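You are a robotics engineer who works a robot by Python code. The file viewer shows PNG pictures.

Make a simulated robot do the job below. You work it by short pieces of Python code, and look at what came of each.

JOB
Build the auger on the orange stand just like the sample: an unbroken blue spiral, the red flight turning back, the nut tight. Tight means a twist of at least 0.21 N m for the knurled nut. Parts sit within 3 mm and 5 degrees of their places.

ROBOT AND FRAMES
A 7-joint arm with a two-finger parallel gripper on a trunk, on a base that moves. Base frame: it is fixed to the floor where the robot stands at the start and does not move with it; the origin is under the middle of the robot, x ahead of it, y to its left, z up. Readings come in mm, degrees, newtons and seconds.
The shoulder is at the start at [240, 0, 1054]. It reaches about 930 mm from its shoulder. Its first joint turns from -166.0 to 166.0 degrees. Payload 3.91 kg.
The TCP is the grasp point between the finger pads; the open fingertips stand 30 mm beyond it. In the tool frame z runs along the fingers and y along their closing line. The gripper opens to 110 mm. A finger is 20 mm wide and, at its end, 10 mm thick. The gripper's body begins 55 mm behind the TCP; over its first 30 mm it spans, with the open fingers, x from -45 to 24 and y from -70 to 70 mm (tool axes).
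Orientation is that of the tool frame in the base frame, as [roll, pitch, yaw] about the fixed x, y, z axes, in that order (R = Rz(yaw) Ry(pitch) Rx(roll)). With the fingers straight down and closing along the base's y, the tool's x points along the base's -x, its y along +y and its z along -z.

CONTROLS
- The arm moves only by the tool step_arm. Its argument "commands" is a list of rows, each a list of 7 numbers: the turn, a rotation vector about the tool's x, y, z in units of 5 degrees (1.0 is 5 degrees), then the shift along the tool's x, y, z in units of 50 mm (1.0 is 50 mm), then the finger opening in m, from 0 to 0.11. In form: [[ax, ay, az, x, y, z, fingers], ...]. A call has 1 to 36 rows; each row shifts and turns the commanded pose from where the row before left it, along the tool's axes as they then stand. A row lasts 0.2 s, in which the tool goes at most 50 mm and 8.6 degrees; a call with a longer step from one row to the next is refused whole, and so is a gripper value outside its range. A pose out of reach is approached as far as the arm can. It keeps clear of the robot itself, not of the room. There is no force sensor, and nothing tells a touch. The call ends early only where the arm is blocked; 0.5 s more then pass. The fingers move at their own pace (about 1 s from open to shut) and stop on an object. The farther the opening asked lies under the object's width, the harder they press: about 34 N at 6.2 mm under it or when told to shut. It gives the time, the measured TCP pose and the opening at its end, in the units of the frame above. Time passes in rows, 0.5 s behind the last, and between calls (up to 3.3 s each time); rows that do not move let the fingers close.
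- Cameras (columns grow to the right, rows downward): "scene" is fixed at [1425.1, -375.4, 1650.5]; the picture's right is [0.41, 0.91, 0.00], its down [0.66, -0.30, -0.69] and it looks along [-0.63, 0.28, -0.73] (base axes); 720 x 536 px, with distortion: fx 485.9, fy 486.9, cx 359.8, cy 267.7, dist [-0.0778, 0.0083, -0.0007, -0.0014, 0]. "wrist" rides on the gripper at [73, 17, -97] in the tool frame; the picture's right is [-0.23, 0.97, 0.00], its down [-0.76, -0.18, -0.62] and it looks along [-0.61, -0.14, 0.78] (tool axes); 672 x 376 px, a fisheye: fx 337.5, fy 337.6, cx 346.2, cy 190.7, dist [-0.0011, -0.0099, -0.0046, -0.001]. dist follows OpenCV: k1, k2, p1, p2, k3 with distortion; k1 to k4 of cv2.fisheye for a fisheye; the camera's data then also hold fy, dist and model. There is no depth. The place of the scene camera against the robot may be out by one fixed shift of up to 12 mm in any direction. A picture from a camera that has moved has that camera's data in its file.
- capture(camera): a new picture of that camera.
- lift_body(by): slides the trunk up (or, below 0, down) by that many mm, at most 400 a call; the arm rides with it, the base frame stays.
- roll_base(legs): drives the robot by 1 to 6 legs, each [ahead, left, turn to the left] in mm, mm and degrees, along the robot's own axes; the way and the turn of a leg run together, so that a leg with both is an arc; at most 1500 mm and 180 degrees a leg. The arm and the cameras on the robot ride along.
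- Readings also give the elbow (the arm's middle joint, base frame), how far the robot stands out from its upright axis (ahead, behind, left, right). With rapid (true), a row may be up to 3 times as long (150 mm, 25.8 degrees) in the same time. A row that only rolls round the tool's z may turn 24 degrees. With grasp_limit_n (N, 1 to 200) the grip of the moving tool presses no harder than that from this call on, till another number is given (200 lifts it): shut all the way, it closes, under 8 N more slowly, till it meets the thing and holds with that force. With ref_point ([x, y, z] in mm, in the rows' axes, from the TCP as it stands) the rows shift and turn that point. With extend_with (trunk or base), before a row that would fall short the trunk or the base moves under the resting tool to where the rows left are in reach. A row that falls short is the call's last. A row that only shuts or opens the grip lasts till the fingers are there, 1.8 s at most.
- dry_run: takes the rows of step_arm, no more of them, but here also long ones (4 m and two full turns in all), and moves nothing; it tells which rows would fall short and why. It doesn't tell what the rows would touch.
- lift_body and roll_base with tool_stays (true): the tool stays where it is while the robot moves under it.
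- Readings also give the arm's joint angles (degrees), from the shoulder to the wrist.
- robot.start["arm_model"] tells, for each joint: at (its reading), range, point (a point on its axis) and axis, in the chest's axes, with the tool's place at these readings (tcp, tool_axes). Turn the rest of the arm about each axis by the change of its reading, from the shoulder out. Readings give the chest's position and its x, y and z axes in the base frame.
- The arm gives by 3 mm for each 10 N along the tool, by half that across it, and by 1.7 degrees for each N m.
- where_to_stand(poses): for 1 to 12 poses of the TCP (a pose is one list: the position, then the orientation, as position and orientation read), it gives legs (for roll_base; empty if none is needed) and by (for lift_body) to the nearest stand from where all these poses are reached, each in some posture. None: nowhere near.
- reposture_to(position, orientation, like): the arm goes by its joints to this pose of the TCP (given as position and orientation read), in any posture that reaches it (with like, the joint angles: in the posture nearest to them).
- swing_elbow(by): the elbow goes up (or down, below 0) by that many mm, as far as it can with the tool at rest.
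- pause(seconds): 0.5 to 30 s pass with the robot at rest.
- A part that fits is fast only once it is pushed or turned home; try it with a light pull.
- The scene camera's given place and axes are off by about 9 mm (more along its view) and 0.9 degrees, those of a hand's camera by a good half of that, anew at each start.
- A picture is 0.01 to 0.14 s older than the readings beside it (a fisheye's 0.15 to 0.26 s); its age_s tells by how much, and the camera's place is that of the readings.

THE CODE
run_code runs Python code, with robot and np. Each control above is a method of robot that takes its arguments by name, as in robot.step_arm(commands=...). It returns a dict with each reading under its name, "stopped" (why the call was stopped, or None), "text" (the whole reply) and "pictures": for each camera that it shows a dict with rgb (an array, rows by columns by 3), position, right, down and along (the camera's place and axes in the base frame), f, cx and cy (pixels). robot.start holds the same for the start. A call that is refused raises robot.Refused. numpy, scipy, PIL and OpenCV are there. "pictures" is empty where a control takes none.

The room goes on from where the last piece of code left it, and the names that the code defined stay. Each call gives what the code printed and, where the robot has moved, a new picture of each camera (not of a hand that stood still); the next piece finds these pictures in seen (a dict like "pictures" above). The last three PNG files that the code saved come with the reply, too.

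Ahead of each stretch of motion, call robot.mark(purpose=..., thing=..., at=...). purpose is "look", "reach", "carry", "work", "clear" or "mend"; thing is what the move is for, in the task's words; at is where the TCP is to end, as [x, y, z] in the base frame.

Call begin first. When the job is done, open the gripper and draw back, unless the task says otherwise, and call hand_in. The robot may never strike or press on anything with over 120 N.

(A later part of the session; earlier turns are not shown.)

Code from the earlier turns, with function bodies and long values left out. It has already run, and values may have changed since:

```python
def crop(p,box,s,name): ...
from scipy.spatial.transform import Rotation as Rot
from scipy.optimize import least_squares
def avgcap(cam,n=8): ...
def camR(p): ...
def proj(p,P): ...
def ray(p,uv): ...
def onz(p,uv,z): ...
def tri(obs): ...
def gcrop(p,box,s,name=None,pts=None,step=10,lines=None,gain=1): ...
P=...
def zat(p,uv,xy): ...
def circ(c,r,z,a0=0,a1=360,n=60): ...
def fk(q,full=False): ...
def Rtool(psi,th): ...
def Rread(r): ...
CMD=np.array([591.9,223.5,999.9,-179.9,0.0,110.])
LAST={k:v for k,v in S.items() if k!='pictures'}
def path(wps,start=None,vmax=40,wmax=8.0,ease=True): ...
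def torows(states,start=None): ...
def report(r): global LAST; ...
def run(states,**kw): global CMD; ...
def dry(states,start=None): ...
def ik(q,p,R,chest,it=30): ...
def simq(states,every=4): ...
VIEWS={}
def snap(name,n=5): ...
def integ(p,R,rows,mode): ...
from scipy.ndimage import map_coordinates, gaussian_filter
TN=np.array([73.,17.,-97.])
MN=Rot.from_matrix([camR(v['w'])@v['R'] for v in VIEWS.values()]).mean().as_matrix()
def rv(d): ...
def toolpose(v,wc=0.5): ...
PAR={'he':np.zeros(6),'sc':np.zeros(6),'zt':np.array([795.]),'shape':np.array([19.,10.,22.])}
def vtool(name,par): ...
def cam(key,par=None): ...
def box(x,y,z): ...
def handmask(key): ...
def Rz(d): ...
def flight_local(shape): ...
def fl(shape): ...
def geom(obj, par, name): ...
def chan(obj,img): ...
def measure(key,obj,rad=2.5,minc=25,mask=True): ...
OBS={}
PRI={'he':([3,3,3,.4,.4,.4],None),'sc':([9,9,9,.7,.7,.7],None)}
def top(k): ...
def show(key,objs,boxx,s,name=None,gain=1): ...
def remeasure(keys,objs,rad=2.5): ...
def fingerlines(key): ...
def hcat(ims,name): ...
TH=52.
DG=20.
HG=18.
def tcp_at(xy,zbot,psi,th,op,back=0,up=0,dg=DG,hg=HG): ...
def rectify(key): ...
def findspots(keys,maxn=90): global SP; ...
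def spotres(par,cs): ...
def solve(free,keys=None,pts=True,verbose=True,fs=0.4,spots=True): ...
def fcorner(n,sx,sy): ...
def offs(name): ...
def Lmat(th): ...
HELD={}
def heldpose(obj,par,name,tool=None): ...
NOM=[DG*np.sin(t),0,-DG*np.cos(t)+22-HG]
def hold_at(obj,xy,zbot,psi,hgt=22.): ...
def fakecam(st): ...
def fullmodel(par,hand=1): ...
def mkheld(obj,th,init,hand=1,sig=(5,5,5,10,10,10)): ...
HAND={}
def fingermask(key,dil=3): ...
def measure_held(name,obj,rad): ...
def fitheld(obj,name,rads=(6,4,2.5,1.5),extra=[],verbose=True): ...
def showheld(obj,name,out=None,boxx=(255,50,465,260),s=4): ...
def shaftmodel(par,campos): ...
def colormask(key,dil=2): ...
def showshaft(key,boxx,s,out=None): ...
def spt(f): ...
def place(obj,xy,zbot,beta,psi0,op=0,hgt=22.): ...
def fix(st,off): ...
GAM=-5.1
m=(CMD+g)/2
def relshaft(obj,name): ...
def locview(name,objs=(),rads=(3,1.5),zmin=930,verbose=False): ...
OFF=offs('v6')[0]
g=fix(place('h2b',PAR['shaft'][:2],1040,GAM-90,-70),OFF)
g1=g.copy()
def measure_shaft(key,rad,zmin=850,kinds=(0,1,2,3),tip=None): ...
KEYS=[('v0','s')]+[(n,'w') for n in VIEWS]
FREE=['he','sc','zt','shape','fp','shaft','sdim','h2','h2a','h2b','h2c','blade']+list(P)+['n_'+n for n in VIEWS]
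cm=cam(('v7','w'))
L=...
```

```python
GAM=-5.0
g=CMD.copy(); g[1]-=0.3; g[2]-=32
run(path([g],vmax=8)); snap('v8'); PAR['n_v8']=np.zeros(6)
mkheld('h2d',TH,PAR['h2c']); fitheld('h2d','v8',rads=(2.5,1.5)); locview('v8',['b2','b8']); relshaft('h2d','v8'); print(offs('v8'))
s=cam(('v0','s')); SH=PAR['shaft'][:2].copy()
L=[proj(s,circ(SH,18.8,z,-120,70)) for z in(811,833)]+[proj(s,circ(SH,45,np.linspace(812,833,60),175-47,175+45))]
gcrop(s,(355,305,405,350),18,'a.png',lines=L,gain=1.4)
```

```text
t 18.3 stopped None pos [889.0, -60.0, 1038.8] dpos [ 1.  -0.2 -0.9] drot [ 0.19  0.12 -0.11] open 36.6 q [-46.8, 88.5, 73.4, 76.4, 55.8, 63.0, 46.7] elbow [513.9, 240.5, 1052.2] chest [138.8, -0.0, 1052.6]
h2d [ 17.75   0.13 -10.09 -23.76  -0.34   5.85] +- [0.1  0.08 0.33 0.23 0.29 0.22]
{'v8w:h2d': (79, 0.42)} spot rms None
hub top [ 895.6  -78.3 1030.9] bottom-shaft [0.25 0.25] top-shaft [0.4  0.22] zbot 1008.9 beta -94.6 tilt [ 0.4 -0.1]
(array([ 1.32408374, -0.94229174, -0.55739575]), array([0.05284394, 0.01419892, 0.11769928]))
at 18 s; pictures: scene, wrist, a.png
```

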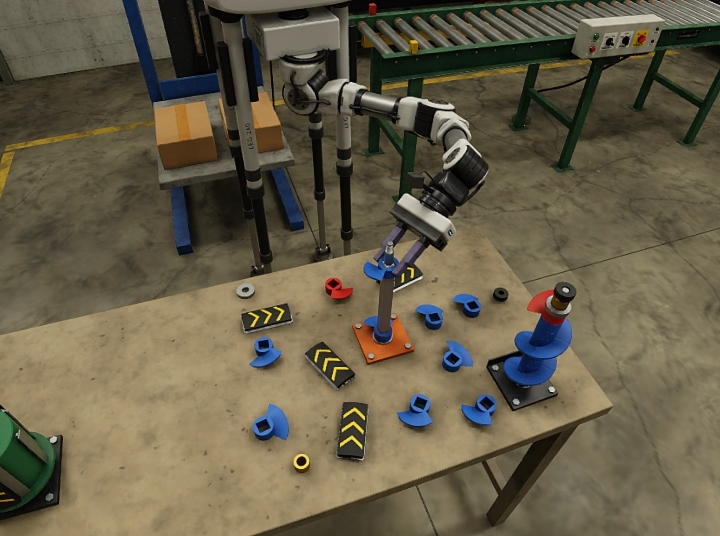

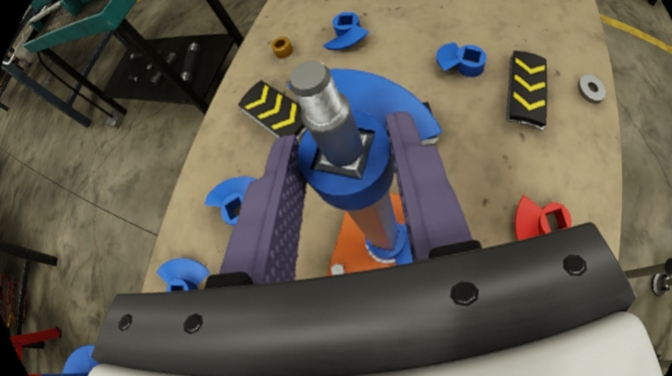

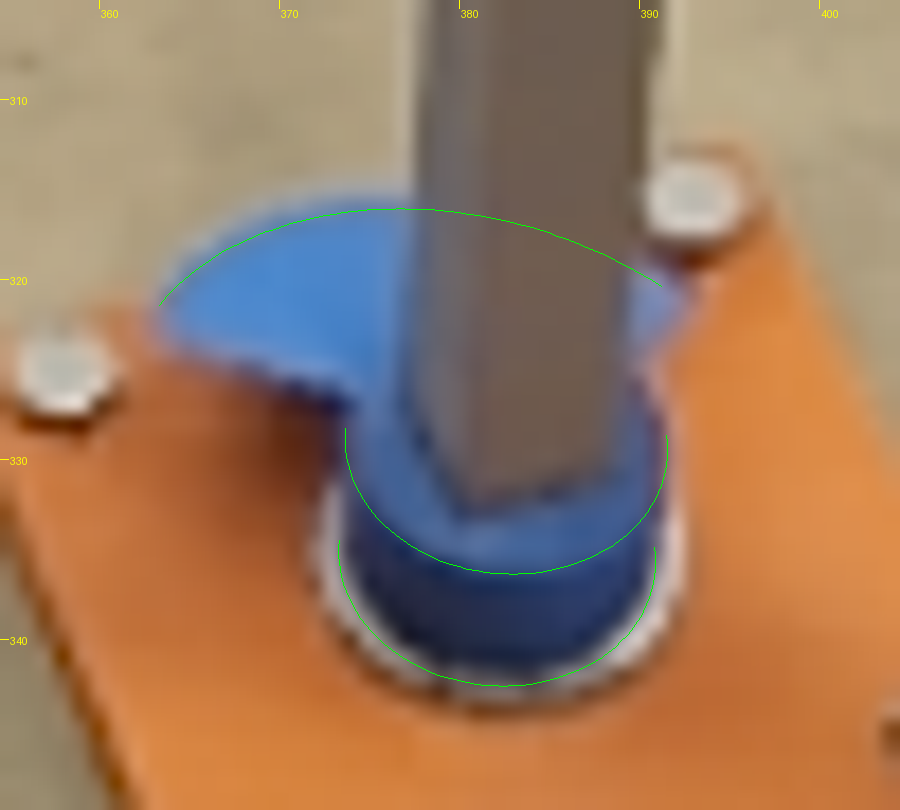

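```python
g=CMD.copy(); g[:2]-=0.2; g[2]-=1008.9-835.0; g1=g.copy(); g1[2]+=12; g2=g.copy(); g2[2]+=4
run(list(path([g1],vmax=24))+[g2,g]); snap('v9'); PAR['n_v9']=np.zeros(6)
mkheld('h2e',TH,PAR['h2d']); fitheld('h2e','v9',rads=(2.5,1.5)); relshaft('h2e','v9'); print(offs('v9'))
gcrop(cam(('v9','s')),(345,280,425,360),12,'a.png',gain=1.4)
```

```text
t 20.6 stopped None pos [888.6, -59.9, 865.4] dpos [ 0.8  0.1 -0.4] drot [-0.08 -0.03  0.18] open 36.6 q [-48.6, 74.6, 82.3, 77.5, 61.3, 55.1, 57.3] elbow [495.3, 238.8, 960.2] chest [138.8, 1.0, 1051.6]
h2e [ 18.86   0.5  -14.48 -24.43  -1.75   3.99] +- [0.36 0.13 1.31 0.76 0.55 0.73]
{'v9w:h2e': (48, 0.37)} spot rms None
hub top [895.6 -79.8 853. ] bottom-shaft [ 0.07 -2.15] top-shaft [ 0.49 -1.27] zbot 831.1 beta -95.3 tilt [1.1 2.3]
(array([ 0.7473817 , -0.87904738, -0.29079549]), array([-0.08030568,  0.01078349,  0.16047534]))
at 21 s; pictures: scene, wrist, a.png
```

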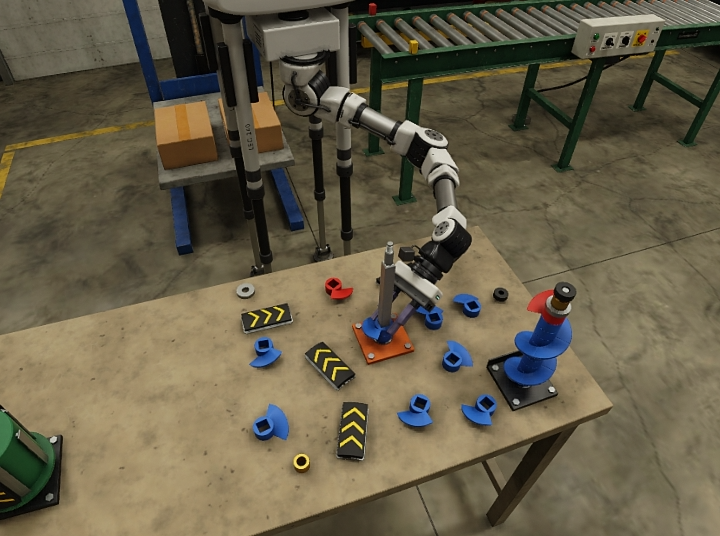

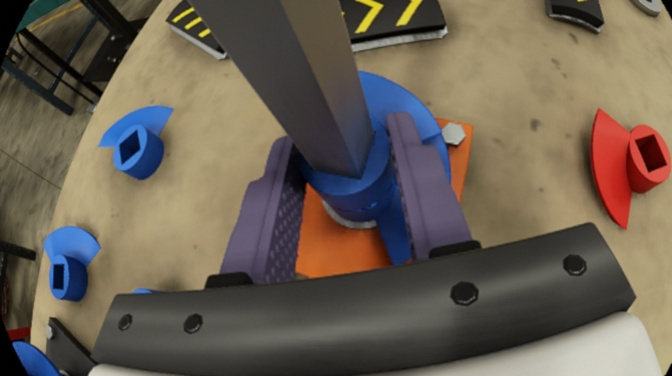

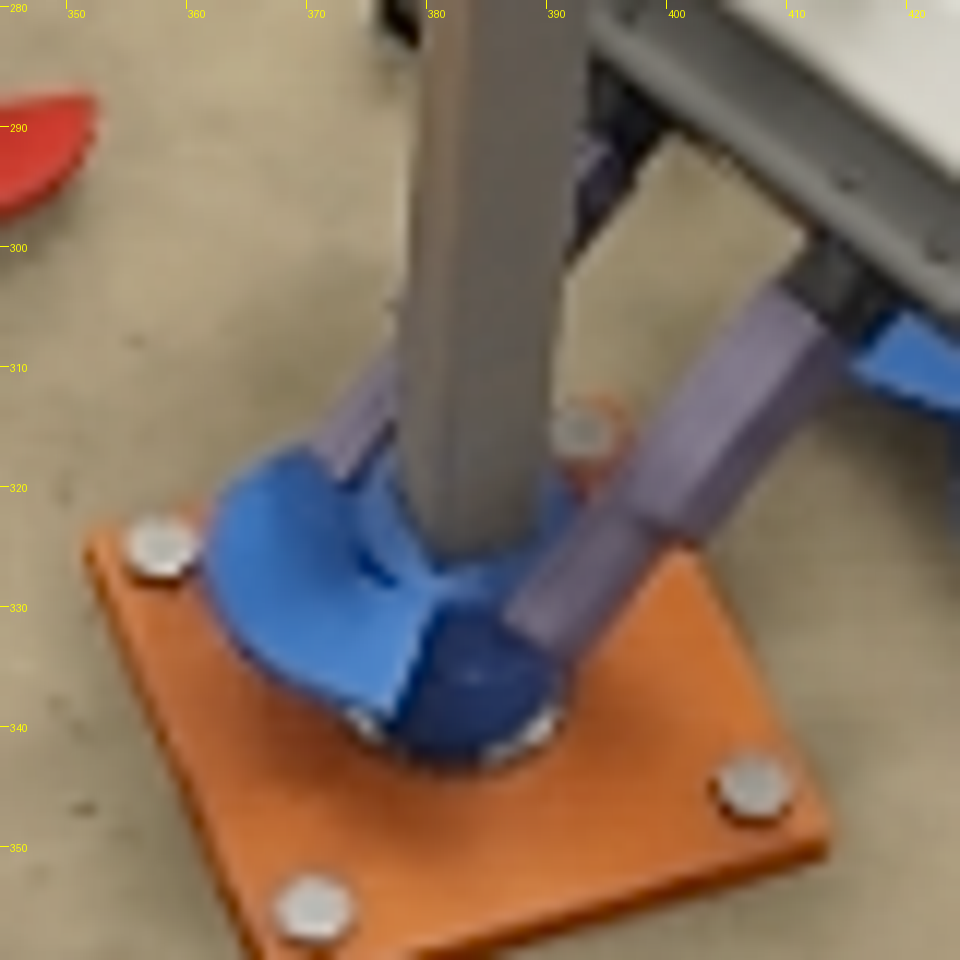

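```python
hcat([gcrop(cam((n,'w')),(280,60,470,270),4,gain=1.7,step=20) for n in('v8','v9')],'a.png')
```

```text
at 21 s; pictures: a.png
```

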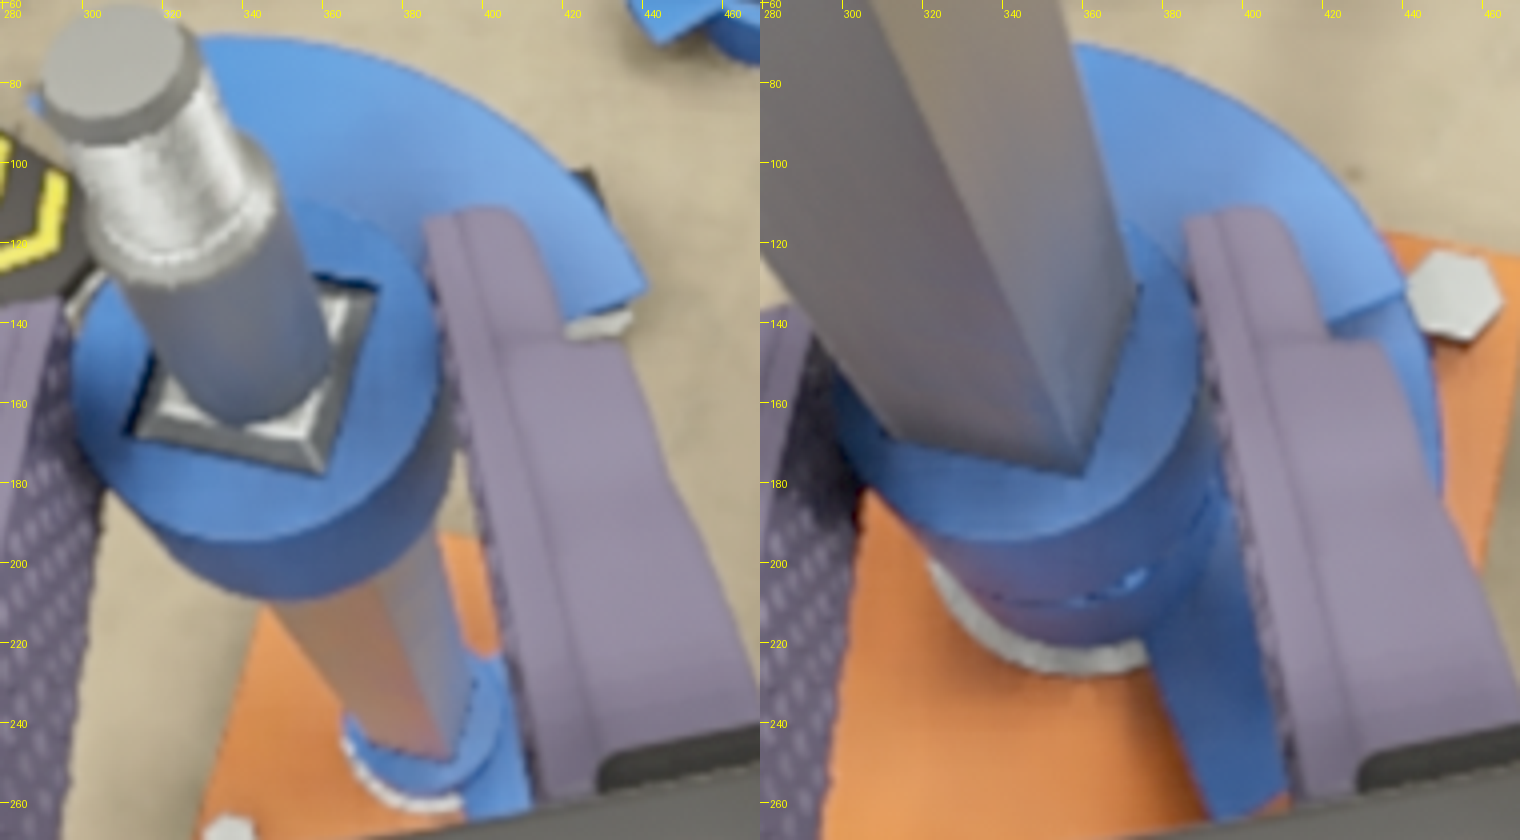

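```python
def gridbox(x,y,z,d=8):
    f=lambda a:np.linspace(a[0],a[1],max(2,int(abs(a[1]-a[0])/d)+1)); return box(f(x),f(y),f(z))
_body=np.vstack([gridbox((-24,24),(-56,56),(-102,-55)),gridbox((-46,-24),(-20,25),(-90,-55)),
   (gridbox((-15,15),(-15,15),(-30,0))@MN)+TN,
   np.vstack([circ((0,0),42 if z>-175 else 50,z,n=20) for z in range(-250,-100,12)])])
def handpts(op):
    o=max(op,0)/2; f=[gridbox((-10,10),(s*o,s*(o+10)),(0,30),5) for s in(1,-1)]+[gridbox((-10,10),(s*o,s*(o+15)),(-55,0),7) for s in(1,-1)]
    return np.vstack(f),_body
ONTABLE={k:PAR[k] for k in P if k!='b1'}; STACK=[857.]
s=cam(('v0','s')); ZT=798.8
SAMP=onz(s,[(495,366.8),(551.3,388.8)],ZT+12).mean(0)[:2]
SMALL={'washer':onz(s,(245,289),ZT+7)[0],'sleeve':onz(s,(301,460.7),ZT+22)[0],'nut':onz(s,(500.5,292.3),ZT+14)[0]}; print(SAMP,SMALL)
PLATES=[onz(s,q,ZT+12)[:,:2] for q in ([(241,314),(287,303),(291,320),(244,330)],[(304,353),(322,341),(354,373),(338,388)],[(343,402),(368,404),(365,459),(337,457)],[(376,279),(411,262),(422,274),(386,292)])]
def dcyl(X,c,r,z0,z1):
    a=np.hypot(X[:,0]-c[0],X[:,1]-c[1])-r; b=np.maximum(X[:,2]-z1,z0-X[:,2]); return (np.hypot(np.maximum(a,0),np.maximum(b,0))+np.minimum(np.maximum(a,b),0)).min()
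def obstacles(skip=()):
    O=[('shaft',SH,14,790,1032),('tip',SH,8,790,1080),('auger',SH,45,790,STACK[0]),('sample',SAMP,46,790,1035),('sampletop',SAMP,20,790,1082),('samplebase',SAMP,72,790,825)]
    for k,x in ONTABLE.items():
        O.append((k,x[:2],19,790,ZT+22)); O.append((k,x[:2]+24*np.array([np.cos(np.radians(x[2])),np.sin(np.radians(x[2]))]),34,790,ZT+22))
    for k,x in SMALL.items(): O.append((k,x[:2],19,790,x[2]))
    for q in PLATES:
        e1,e2=q[1]-q[0],q[3]-q[0]; lg=e1 if np.linalg.norm(e1)>np.linalg.norm(e2) else e2
        for t in(-.3,0,.3): O.append(('plate',q.mean(0)+t*lg,30,790,ZT+16))
    return [o for o in O if o[0] not in skip]
def clearance(states,skip=(),held=None,minop=37,lim=25,qs=None):
    out={}; q=np.array(LAST['joint angles']) if qs is None else qs; ch=np.array(LAST['chest position']); O=obstacles(skip); qq=[]
    for i,st_ in enumerate(states):
        R=Rtool(st_[3],st_[4]); f,b=handpts(max(st_[5],minop)); parts={'fing':f@R.T+st_[:3],'body':b@R.T+st_[:3]}
        if held:
            c,M=heldpose(held,PAR,None,(st_[:3],R)); parts['held']=fullmodel(PAR,HAND[held])[0]@M.T+c
        q=ik(q,st_[:3],R,ch); pts=fk(q,True)[2]+ch; qq.append(q)
        arm=np.vstack([np.linspace(pts[1],pts[3],12),np.linspace(pts[3],pts[5],12)])
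        for pn,X in list(parts.items())+[('arm',arm)]:
            sub=45 if pn=='arm' else 0
            for nm,d in [(o[0],dcyl(X,*o[1:])-sub) for o in O]+[('table',X[:,2].min()-ZT-sub)]:
                if d<out.get((pn,nm),(lim+(25 if pn=='arm' else 0),))[0]: out[(pn,nm)]=(round(float(d),1),i)
    qq=np.array(qq); print('n',len(states),'clear',out,'\n  qmin',qq.min(0).round(0),'qmax',qq.max(0).round(0),'qend',q.round(0))
def backoff(st_,d,op,up=0):
    s=np.array(st_,float); s[:3]-=d*Rtool(s[3],s[4])[:,2]; s[2]+=up; s[5]=op; return s
OFF=np.array([0.8,-1.2,-0.7])
op=CMD.copy(); op[5]=54
pre=fix(tcp_at(PAR['b2'],ZT+.5,10,TH,58,back=30,up=12),OFF)
pa=path([backoff(op,50,56,3),[825,-25,925,-48,56,58],[783,-160,915,-16,54,58],pre],start=op); clearance(pa); print(dry(pa))
```

```text
[1103.89610559  136.15252593] {'washer': array([ 646.58700471, -312.3772621 ,  805.8       ]), 'sleeve': array([1087.92048839, -327.94856916,  820.8       ]), 'nut': array([896.13577195, 227.2077668 , 812.8       ])}
n 14 clear {('fing', 'shaft'): (13.0, 0), ('fing', 'tip'): (19.0, 0), ('fing', 'auger'): (-5.3, 0), ('fing', 'b2'): (20.2, 13)} 
  qmin [ -66.   75.   81.   78.   60.   23. -103.] qmax [ -6. 102.  99. 124. 144.  95.  58.] qend [  -6.   88.   97.   98.  144.   95. -103.]
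every row is in reach
at 21 s; pictures: scene, wrist
```

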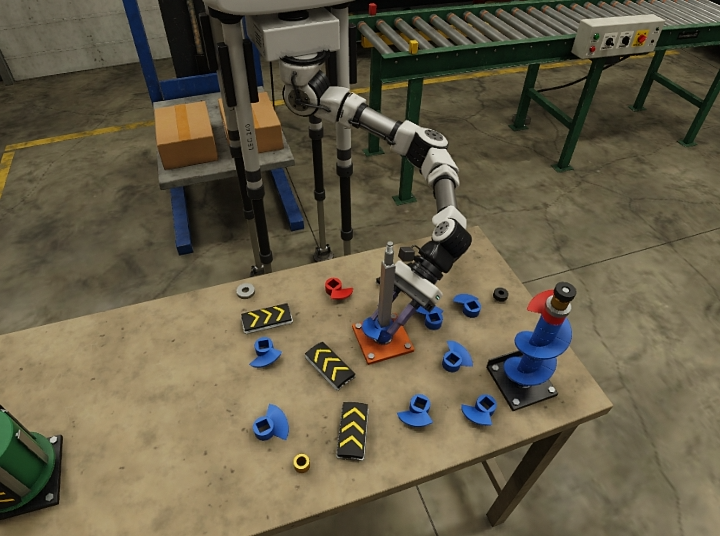

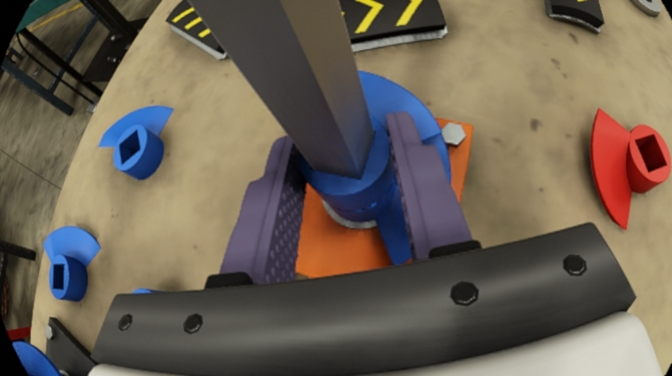

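```python
robot.mark(purpose='clear',thing='blue flight',at=[round(x) for x in pa[2][:3]])
run([op]); 
robot.mark(purpose='reach',thing='blue flight',at=[round(x) for x in tcp_at(PAR['b2'],ZT,10,TH,0)[:3]])
run(pa)
NV=[10]
def snp():
    n='v%d'%NV[0]; NV[0]+=1; snap(n); PAR['n_'+n]=np.zeros(6); return n
def fitpart(k,n,others=()):
    key=(n,'w'); old=PAR[k].copy(); PRI[k]=([1.5,1.5,3],old)
    for rad in(5,2.5,1.5):
        remeasure([key],[k,*others],rad); solve([k,'n_'+n],[(key,o) for o in (k,*others)],pts=False,spots=False,verbose=rad==1.5)
    print('moved',(PAR[k]-old).round(2),'offs',[x.round(2) for x in offs(n)])
n=snp(); fitpart('b2',n); show((n,'w'),['b2'],(240,30,460,220),5,'a.png'); gcrop(cam((n,'s')),(345,290,425,370),10,'b.png',gain=1.3)
```

```text
t 21.3 stopped None pos [888.5, -59.9, 865.2] dpos [ 0.7  0.1 -0.6] drot [-0.08 -0.03  0.18] open 53.3 q [-48.7, 74.5, 82.3, 77.5, 61.3, 55.0, 57.3] elbow [495.3, 238.8, 960.2] chest [138.9, 1.0, 1051.5]
t 24.6 stopped None pos [784.0, -325.8, 861.1] dpos [-0.1 -1.9  0.3] drot [ 0.08 -0.09  0.08] open 57.6 q [-6.0, 88.5, 97.9, 97.7, 143.2, 94.9, -103.5] elbow [600.4, 4.0, 1038.4] chest [140.3, -0.0, 1051.6]
b2 [ 822.5  -317.7   -10.38] +- [0.5  0.49 0.86]
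{'v10w:b2': (47, 0.33)} spot rms None
moved [-1.18  0.56  0.26] offs [array([-0.15, -2.57,  0.68]), array([ 0.12, -0.12,  0.2 ])]
at 25 s; pictures: scene, wrist, a.png, b.png
```

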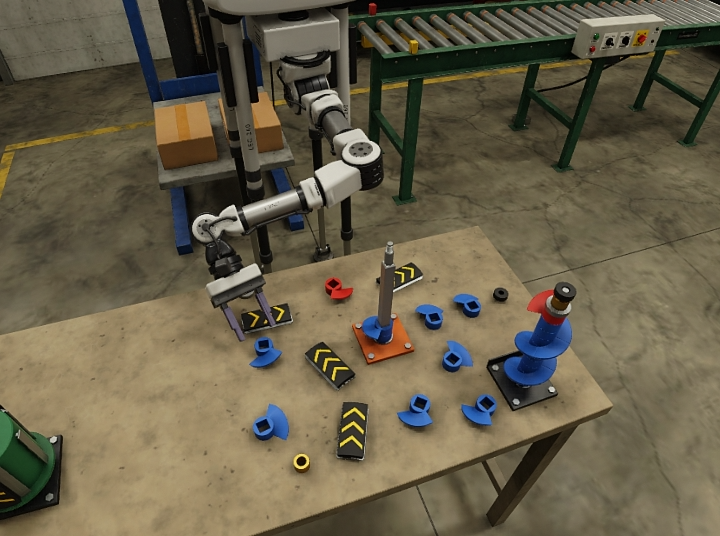

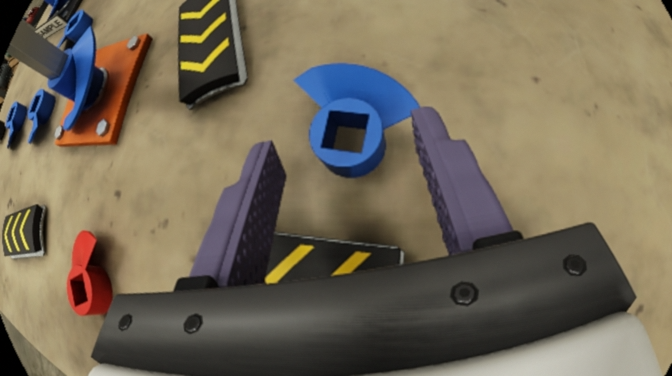

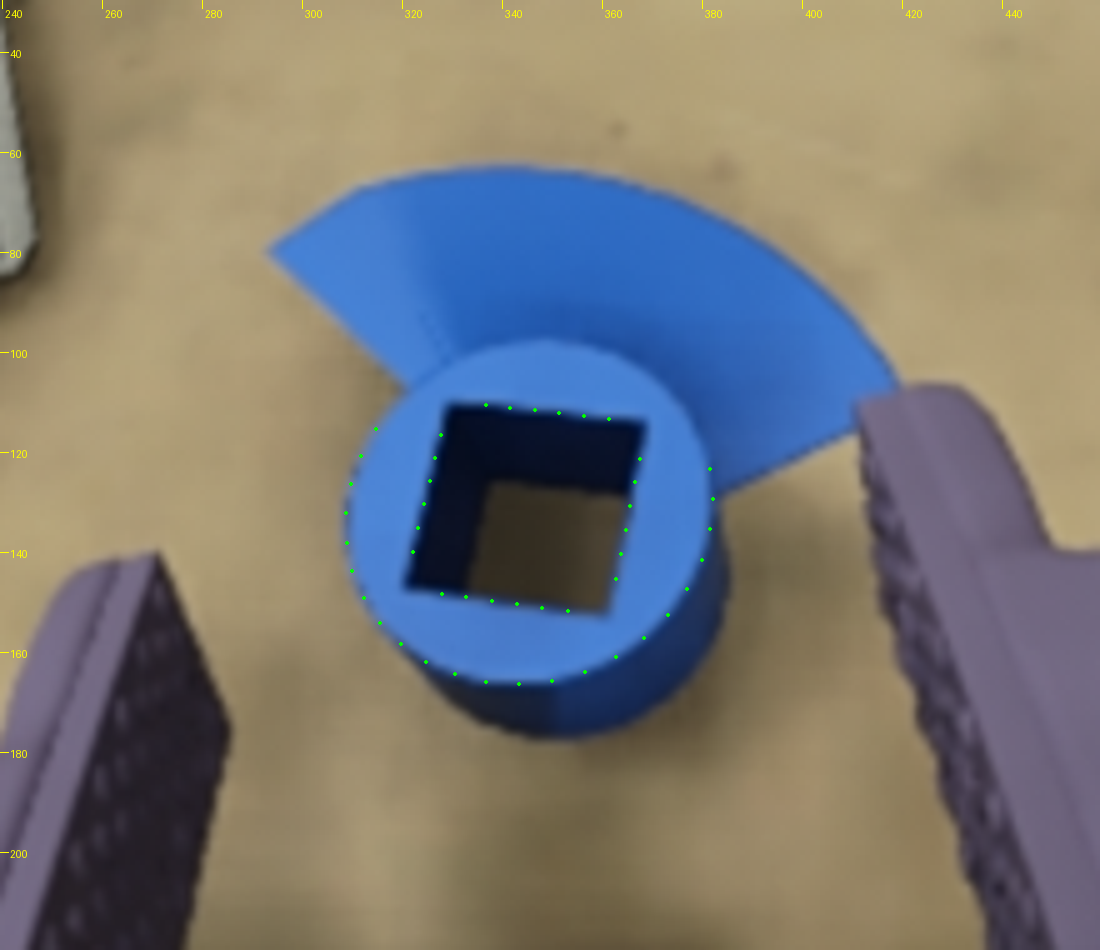

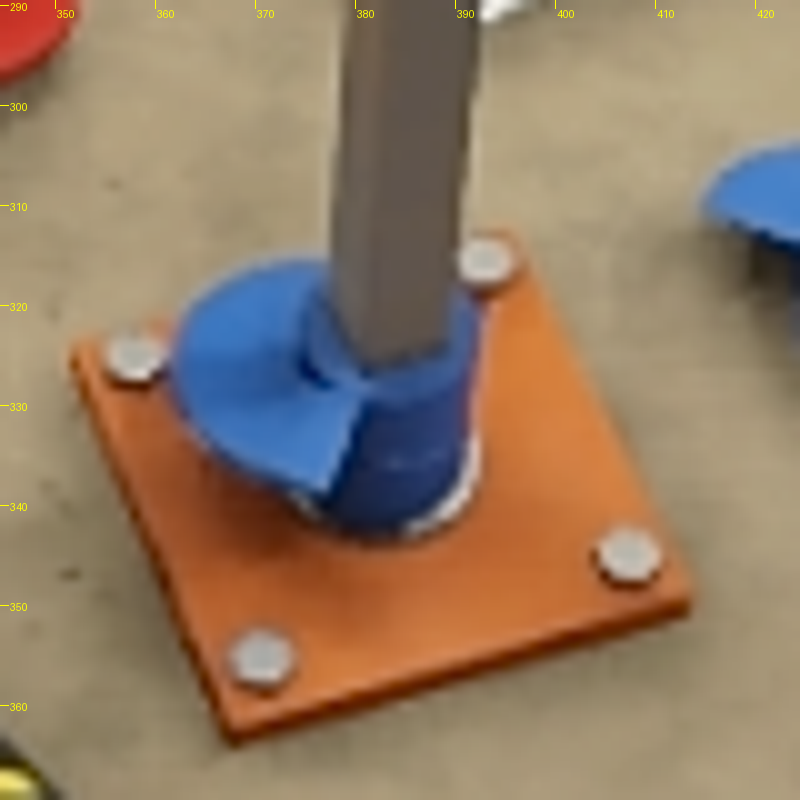

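```python
def grasp_states(k,n,psi,th,dg=DG,hg=HG,op=50):
    g=fix(tcp_at(PAR[k],ZT+.3,psi,th,op,dg=dg,hg=hg),offs(n)[0]); mid=backoff(g,13,op+2,3)
    cl=g.copy(); cl[5]=0
    return list(path([mid,g],vmax=16))+[g,cl,cl]
gs=grasp_states('b2',n,10,TH); clearance(gs,skip=('b2',))
mkheld('h3',TH,[17.0,.15,-9.5,-22,0,3])
top_=fix(place('h3',SH,1094,GAM,17),OFF); g=gs[-1]
w1=g.copy(); w1[2]+=40; w2=np.r_[835,-215,1050,14,54,0]; w3=top_.copy(); w3[:3]+=[-10,-45,2]
pa=path([w1,w2,w3,top_],start=g); clearance(pa,skip=('b2',),held='h3'); print(dry(list(gs)+list(pa)))
```

```text
n 7 clear {('fing', 'plate'): (15.4, 6), ('fing', 'table'): (3.6, 6), ('body', 'plate'): (11.5, 3)} 
  qmin [  -7.   86.   98.   94.  144.   90. -103.] qmax [  -7.   88.  101.   98.  146.   94. -103.] qend [  -7.   86.  101.   94.  146.   90. -103.]
n 12 clear {('fing', 'table'): (22.9, 0), ('held', 'table'): (17.2, 0), ('fing', 'tip'): (21.5, 10), ('held', 'tip'): (15.0, 11)} 
  qmin [ -35.   88.   75.   95.  127.   91. -102.] qmax [ -7. 107.  99. 100. 144.  96. -76.] qend [-35. 106.  75.  97. 127.  91. -76.]
every row is in reach
at 25 s; pictures: scene, wrist
```

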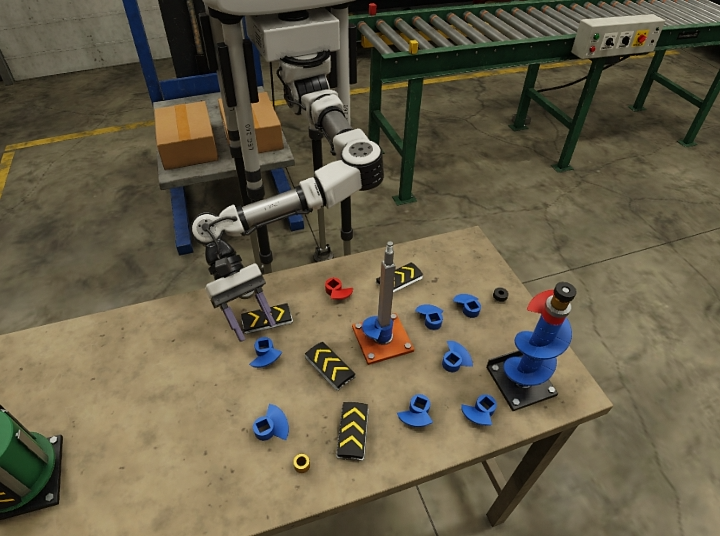

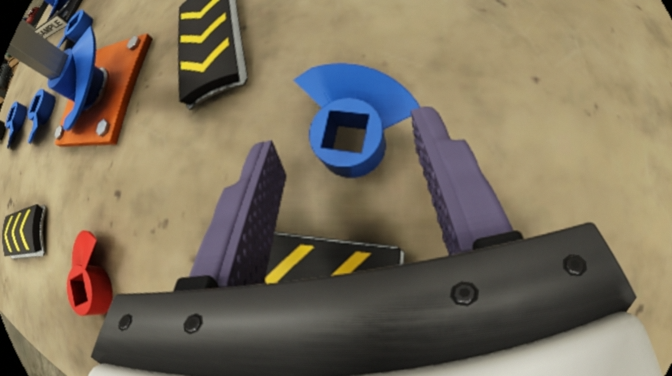

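```python
r=run(gs); n=snp(); mkheld('h3a',TH,NOM+[-20,0,0]); fitheld('h3a',n,rads=(4,2.5,1.5))
assert 34<r['opening']<39
ONTABLE.pop('b2')
robot.mark(purpose='carry',thing='blue flight',at=[round(x) for x in place('h3',SH,857,GAM,17)[:3]])
run(pa); n=snp(); fitheld('h3',n); locview(n,verbose=True); relshaft('h3',n); print(offs(n))
hcat([showheld('h3',n,boxx=(265,55,455,270)),showshaft((n,'w'),(310,170,420,280),7)],'a.png')
```

```text
t 26.7 stopped None pos [807.2, -317.8, 829.2] dpos [0.1 0.1 0.5] drot [ 0.26 -0.06 -0.08] open 36.4 q [-6.4, 86.9, 101.2, 93.8, 145.3, 89.5, -103.3] elbow [601.6, 7.0, 1021.9] chest [139.3, -0.7, 1050.5]
h3a [ 15.51   0.1   -7.25 -21.34   0.16  -0.15] +- [0.1  0.07 0.3  0.17 0.2  0.23]
{'v11w:h3a': (103, 0.25)} spot rms None
t 29.5 stopped None pos [878.9, -82.5, 1123.0] dpos [ 1.2  0.1 -2.3] drot [ 0.09 -0.29 -0.2 ] open 36.4 q [-35.6, 105.7, 75.9, 96.9, 126.9, 90.1, -75.9] elbow [539.0, 170.8, 1156.0] chest [139.3, -0.7, 1050.5]
h3 [ 15.57   0.13  -7.29 -21.14  -0.06  -0.21] +- [0.09 0.08 0.26 0.21 0.29 0.21]
{'v12w:h3': (93, 0.36)} spot rms None
n_v12 [ 0.21 -0.81 -0.13 -0.09 -0.05 -0.01] +- [0.28 0.44 0.49 0.1  0.1  0.1 ]
{'v12w:shaftw': (7, 0.96)} spot rms None
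hub top [ 894.9  -79.2 1116.2] bottom-shaft [ 1.06 -0.33] top-shaft [-0.27 -0.65] zbot 1094.3 beta -4.3 tilt [-3.5 -0.8]
(array([ 1.9339494 , -1.32136553, -2.69268965]), array([-0.05369085, -0.39472681, -0.17549678]))
at 30 s; pictures: scene, wrist, a.png
```

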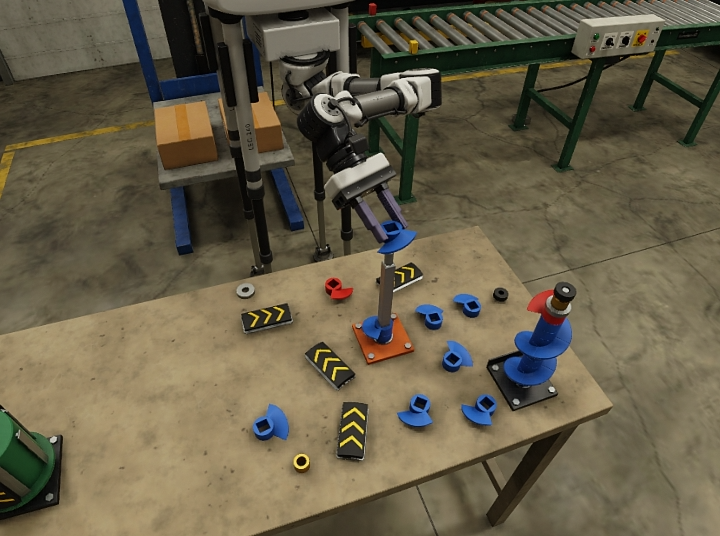

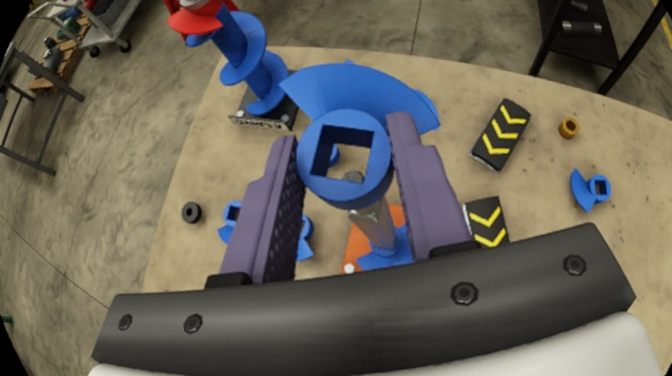

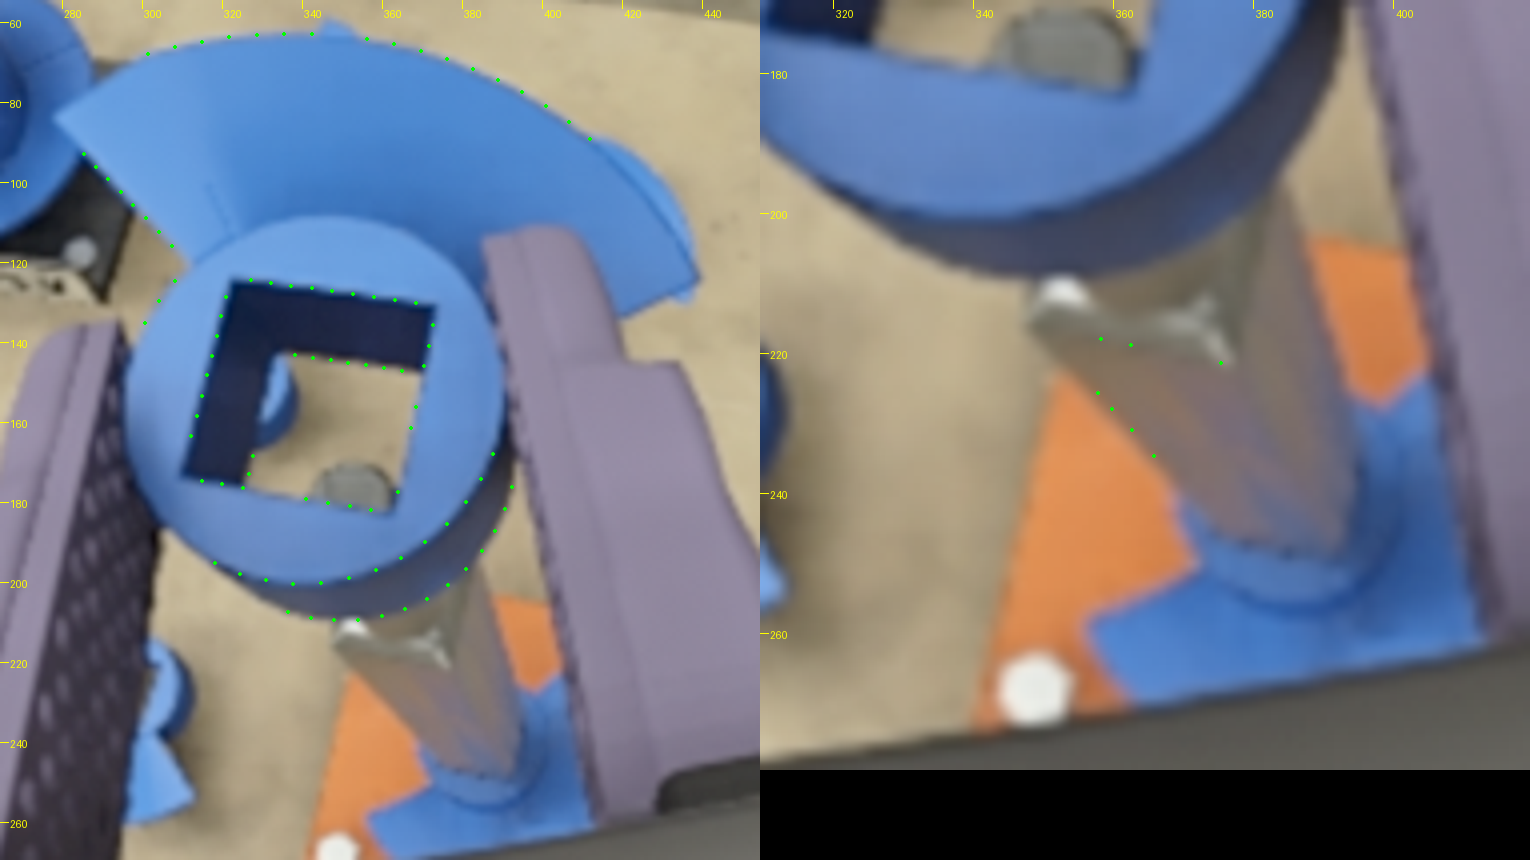

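```python
def offc(n):
    o,r=offs(n); return o,r
def place_fix(obj,n,zbot,beta):
    # wanted true pose, less the offset seen in view n (position, heading and slant)
    s=place(obj,SH,zbot,beta,CMD[3]); o,r=offs(n); s[:3]-=o; s[3]-=r[2]; s[4]-=r@Rtool(s[3],s[4])[:,1]; return s
def to_thread(obj,n,beta,zbot=1040):
    g=place_fix(obj,n,zbot,beta); g1=place_fix(obj,n,1083,beta); print('step',(g-CMD).round(1))
    run(path([g1,g],vmax=16)); n=snp(); fitheld(obj,n,rads=(2.5,1.5)); locview(n,verbose=True); relshaft(obj,n); print(offs(n))
    hcat([showheld(obj,n,boxx=(265,55,455,270)),showshaft((n,'w'),(290,100,420,260),5)],'a.png'); return n
n=to_thread('h3',n,GAM)
```

```text
step [  0.6   0.9 -53.3  -0.7  -3.6   0. ]
t 30.9 stopped None pos [879.5, -82.1, 1071.7] dpos [ 1.2 -0.5 -0.3] drot [0.08 0.16 0.04] open 36.4 q [-35.9, 101.9, 78.5, 98.5, 126.9, 89.2, -77.1] elbow [541.7, 179.4, 1133.0] chest [139.3, -0.7, 1050.5]
h3 [ 1.549e+01  7.000e-02 -7.110e+00 -2.122e+01  1.700e-01  2.000e-02] +- [0.09 0.08 0.3  0.18 0.26 0.23]
{'v13w:h3': (87, 0.44)} spot rms None
n_v13 [ 0.95 -1.    0.17 -0.01 -0.   -0.01] +- [0.16 0.13 0.41 0.08 0.09 0.1 ]
{'v13w:shaftw': (28, 0.23)} spot rms None
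hub top [ 895.   -79.8 1063.7] bottom-shaft [-0.44 -1.3 ] top-shaft [-0.14 -1.31] zbot 1041.7 beta -4.9 tilt [ 0.8 -0. ]
(array([ 1.9346412 , -2.60978158, -1.08274634]), array([0.01915198, 0.15157464, 0.03126448]))
at 31 s; pictures: scene, wrist, a.png
```

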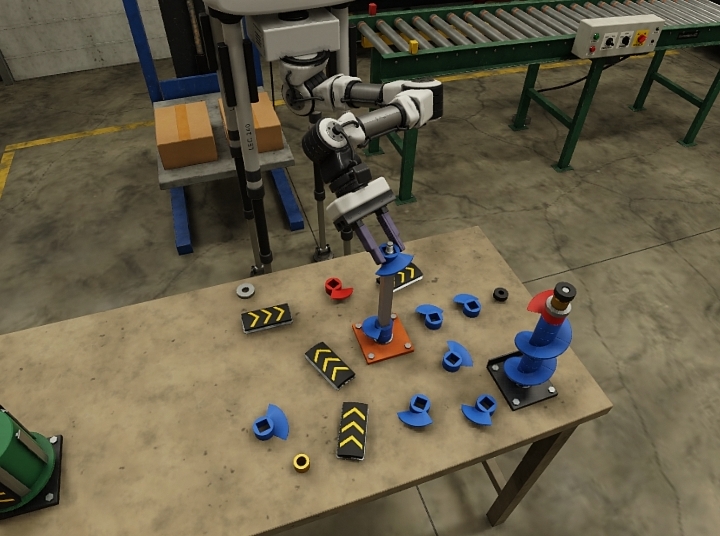

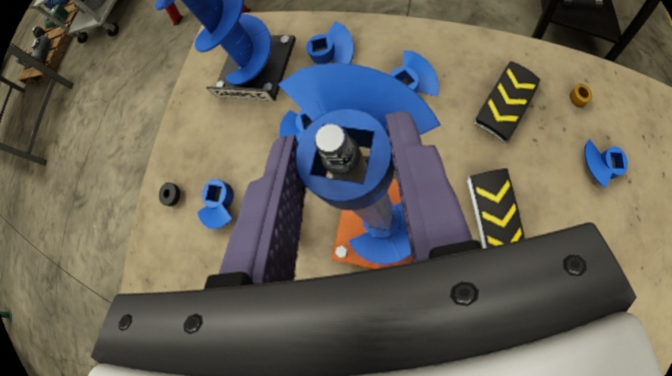

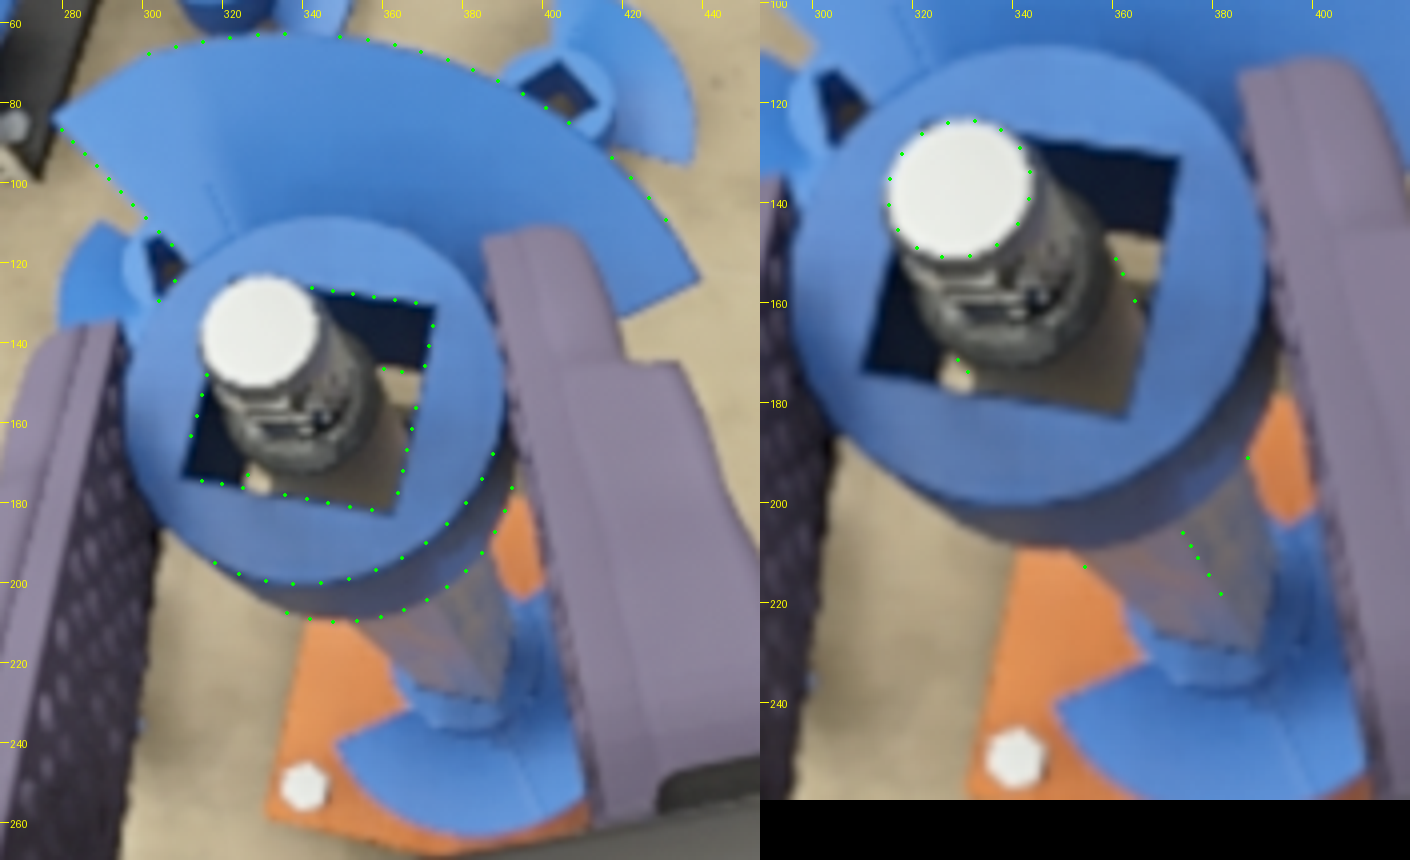

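```python
def engage(obj,n,beta,zbot=1012):
    g=place_fix(obj,n,zbot,beta); g1=place_fix(obj,n,1036,beta)
    run([g1]+list(path([g],start=g1,vmax=8))); n=snp(); old=PAR[obj].copy(); fitheld(obj,n,rads=(2.5,1.5),verbose=False); locview(n); relshaft(obj,n); print('in-hand change',(PAR[obj]-old).round(2),offs(n))
    ok=abs(LAST['position'][2]-CMD[2])<3 and abs(PAR[obj][2]-old[2])<2 and np.abs(PAR[obj][3:]-old[3:]).max()<3
    PAR[obj]=old if ok else PAR[obj]
    return n,ok
def slide(obj,n,zseat,zfrom=1012):
    g=CMD.copy(); g[2]-=zfrom-zseat; g1=g.copy(); g1[2]+=12; g2=g.copy(); g2[2]+=4
    run((list(path([g1],vmax=24)) if zfrom-zseat>16 else [])+[g2,g]); n=snp()
    u=proj(cam((n,'s')),[*SH,zseat])[0].astype(int)
    hcat([gcrop(cam((n,'w')),(270,60,470,280),4,gain=1.7,step=20),gcrop(cam((n,'s')),(u[0]-40,u[1]-45,u[0]+40,u[1]+45),9,gain=1.4)],'a.png'); return n
n,ok=engage('h3',n,GAM); print(ok)
if ok: n=slide('h3',n,856.5)
```

```text
t 32.2 stopped None pos [880.0, -81.9, 1041.4] dpos [ 1.6 -1.6 -0.8] drot [0.13 0.21 0.25] open 36.4 q [-36.5, 99.8, 81.1, 100.5, 130.0, 87.9, -79.5] elbow [543.0, 185.2, 1120.4] chest [139.4, -0.7, 1050.5]
hub top [ 895.3  -78.1 1034.9] bottom-shaft [0.14 0.6 ] top-shaft [0.17 0.43] zbot 1012.9 beta -4.9 tilt [ 0.1 -0.4]
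in-hand change [-0.04 -0.01  0.07 -0.07  0.12 -0.07] (array([ 2.15554586, -2.19293026, -0.21836876]), array([0.09511052, 0.19135207, 0.22719968]))
True
t 34.3 stopped None pos [879.9, -81.6, 886.5] dpos [ 1.5 -1.3 -0.2] drot [ 0.1   0.09 -0.03] open 36.4 q [-37.0, 88.3, 94.3, 103.3, 145.0, 81.9, -88.4] elbow [550.4, 189.2, 1035.7] chest [139.2, -0.9, 1050.5]
at 34 s; pictures: scene, wrist, a.png
```

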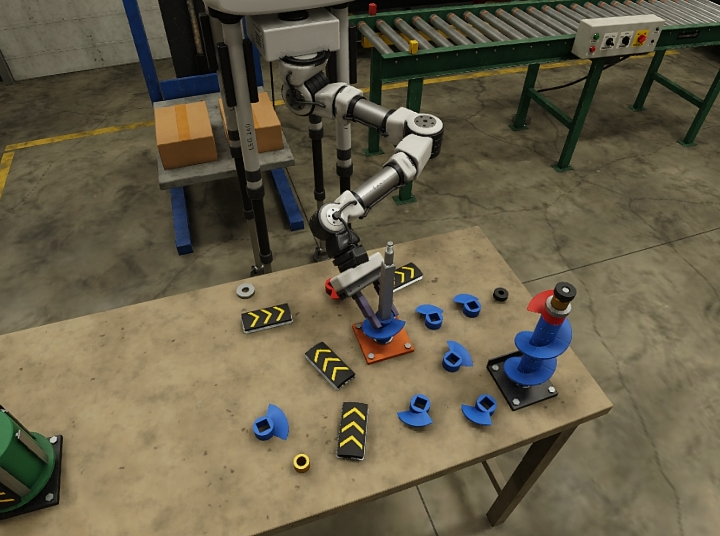

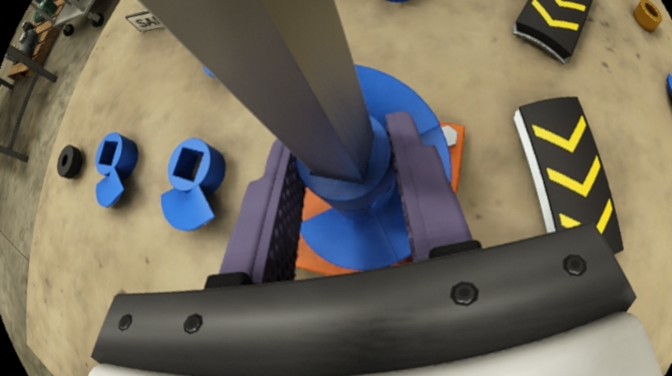

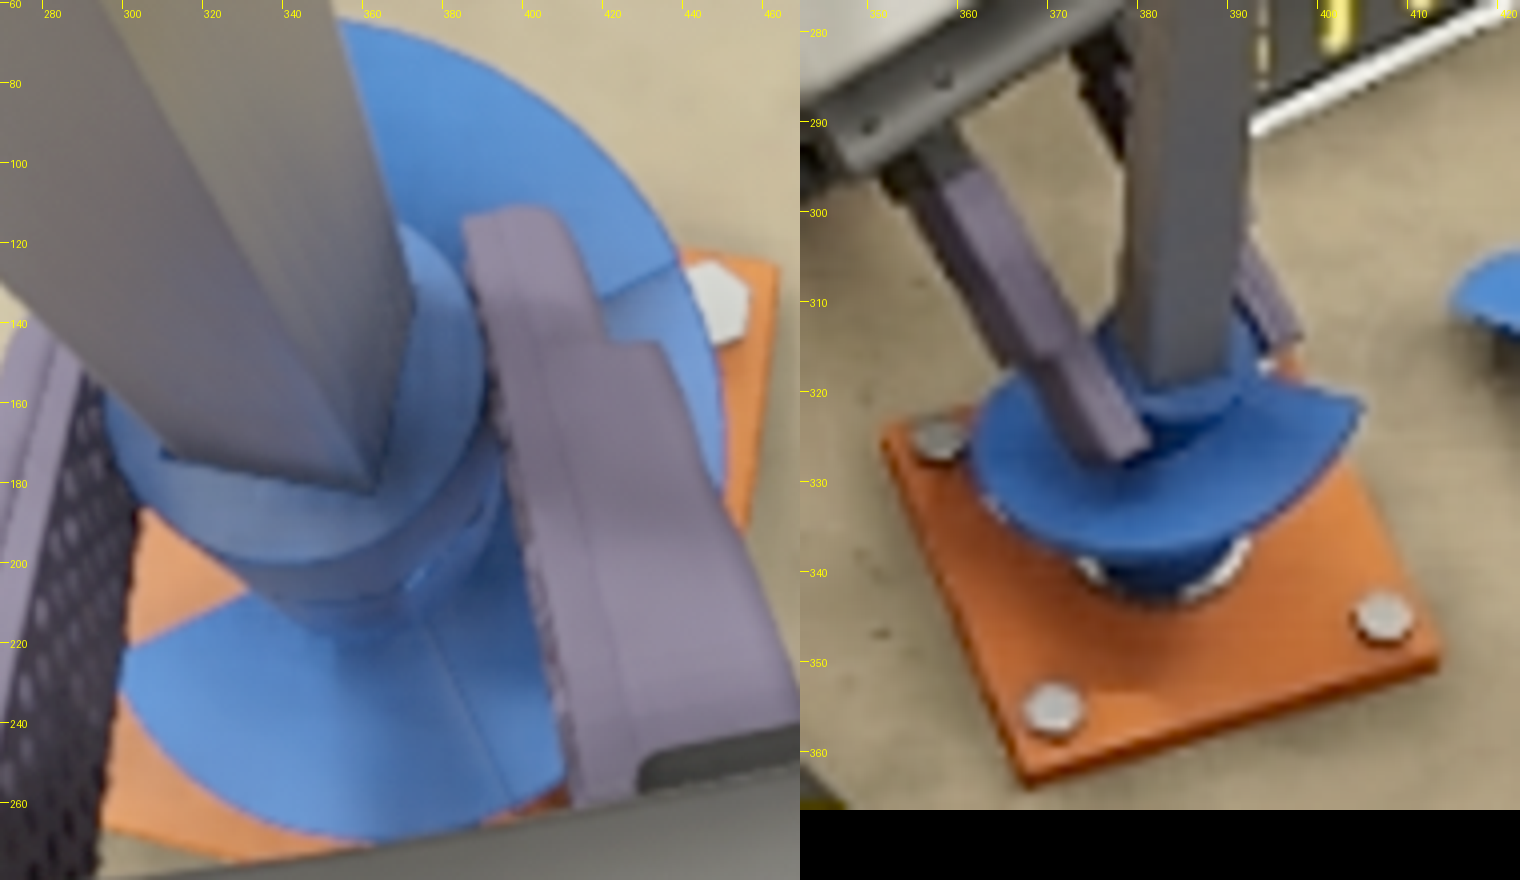

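```python
STACK[0]=879.
op=CMD.copy(); op[5]=54
OFF=np.array([0.9,-1.5,-0.4])
pre=fix(tcp_at(PAR['b3'],ZT+.5,13,55,58,back=30,up=12),OFF)
b1_=backoff(op,55,56,3); w2=np.r_[828,-35,910,14,54,58]
pa=path([b1_,w2,pre],start=op,vmax=32); clearance(pa); print(dry(pa)); print(pa.round(0))
```

```text
n 8 clear {('fing', 'shaft'): (12.6, 0), ('fing', 'tip'): (18.6, 0), ('fing', 'auger'): (-8.3, 0), ('fing', 'b3'): (12.2, 7)} 
  qmin [-56.  87.  91. 105. 142.  69. -90.] qmax [-37.  91.  99. 118. 152.  87. -84.] qend [-56.  87.  99. 111. 152.  69. -84.]
every row is in reach
[[868. -86. 897.  16.  52.  54.]
 [847. -92. 917.  16.  52.  55.]
 [831. -75. 920.  15.  53.  57.]
 [828. -46. 913.  14.  54.  58.]
 [830. -17. 902.  14.  54.  58.]
 [839.   7. 886.  13.  55.  58.]
 [853.  27. 868.  13.  55.  58.]
 [861.  36. 858.  13.  55.  58.]]
at 34 s; pictures: scene, wrist
```

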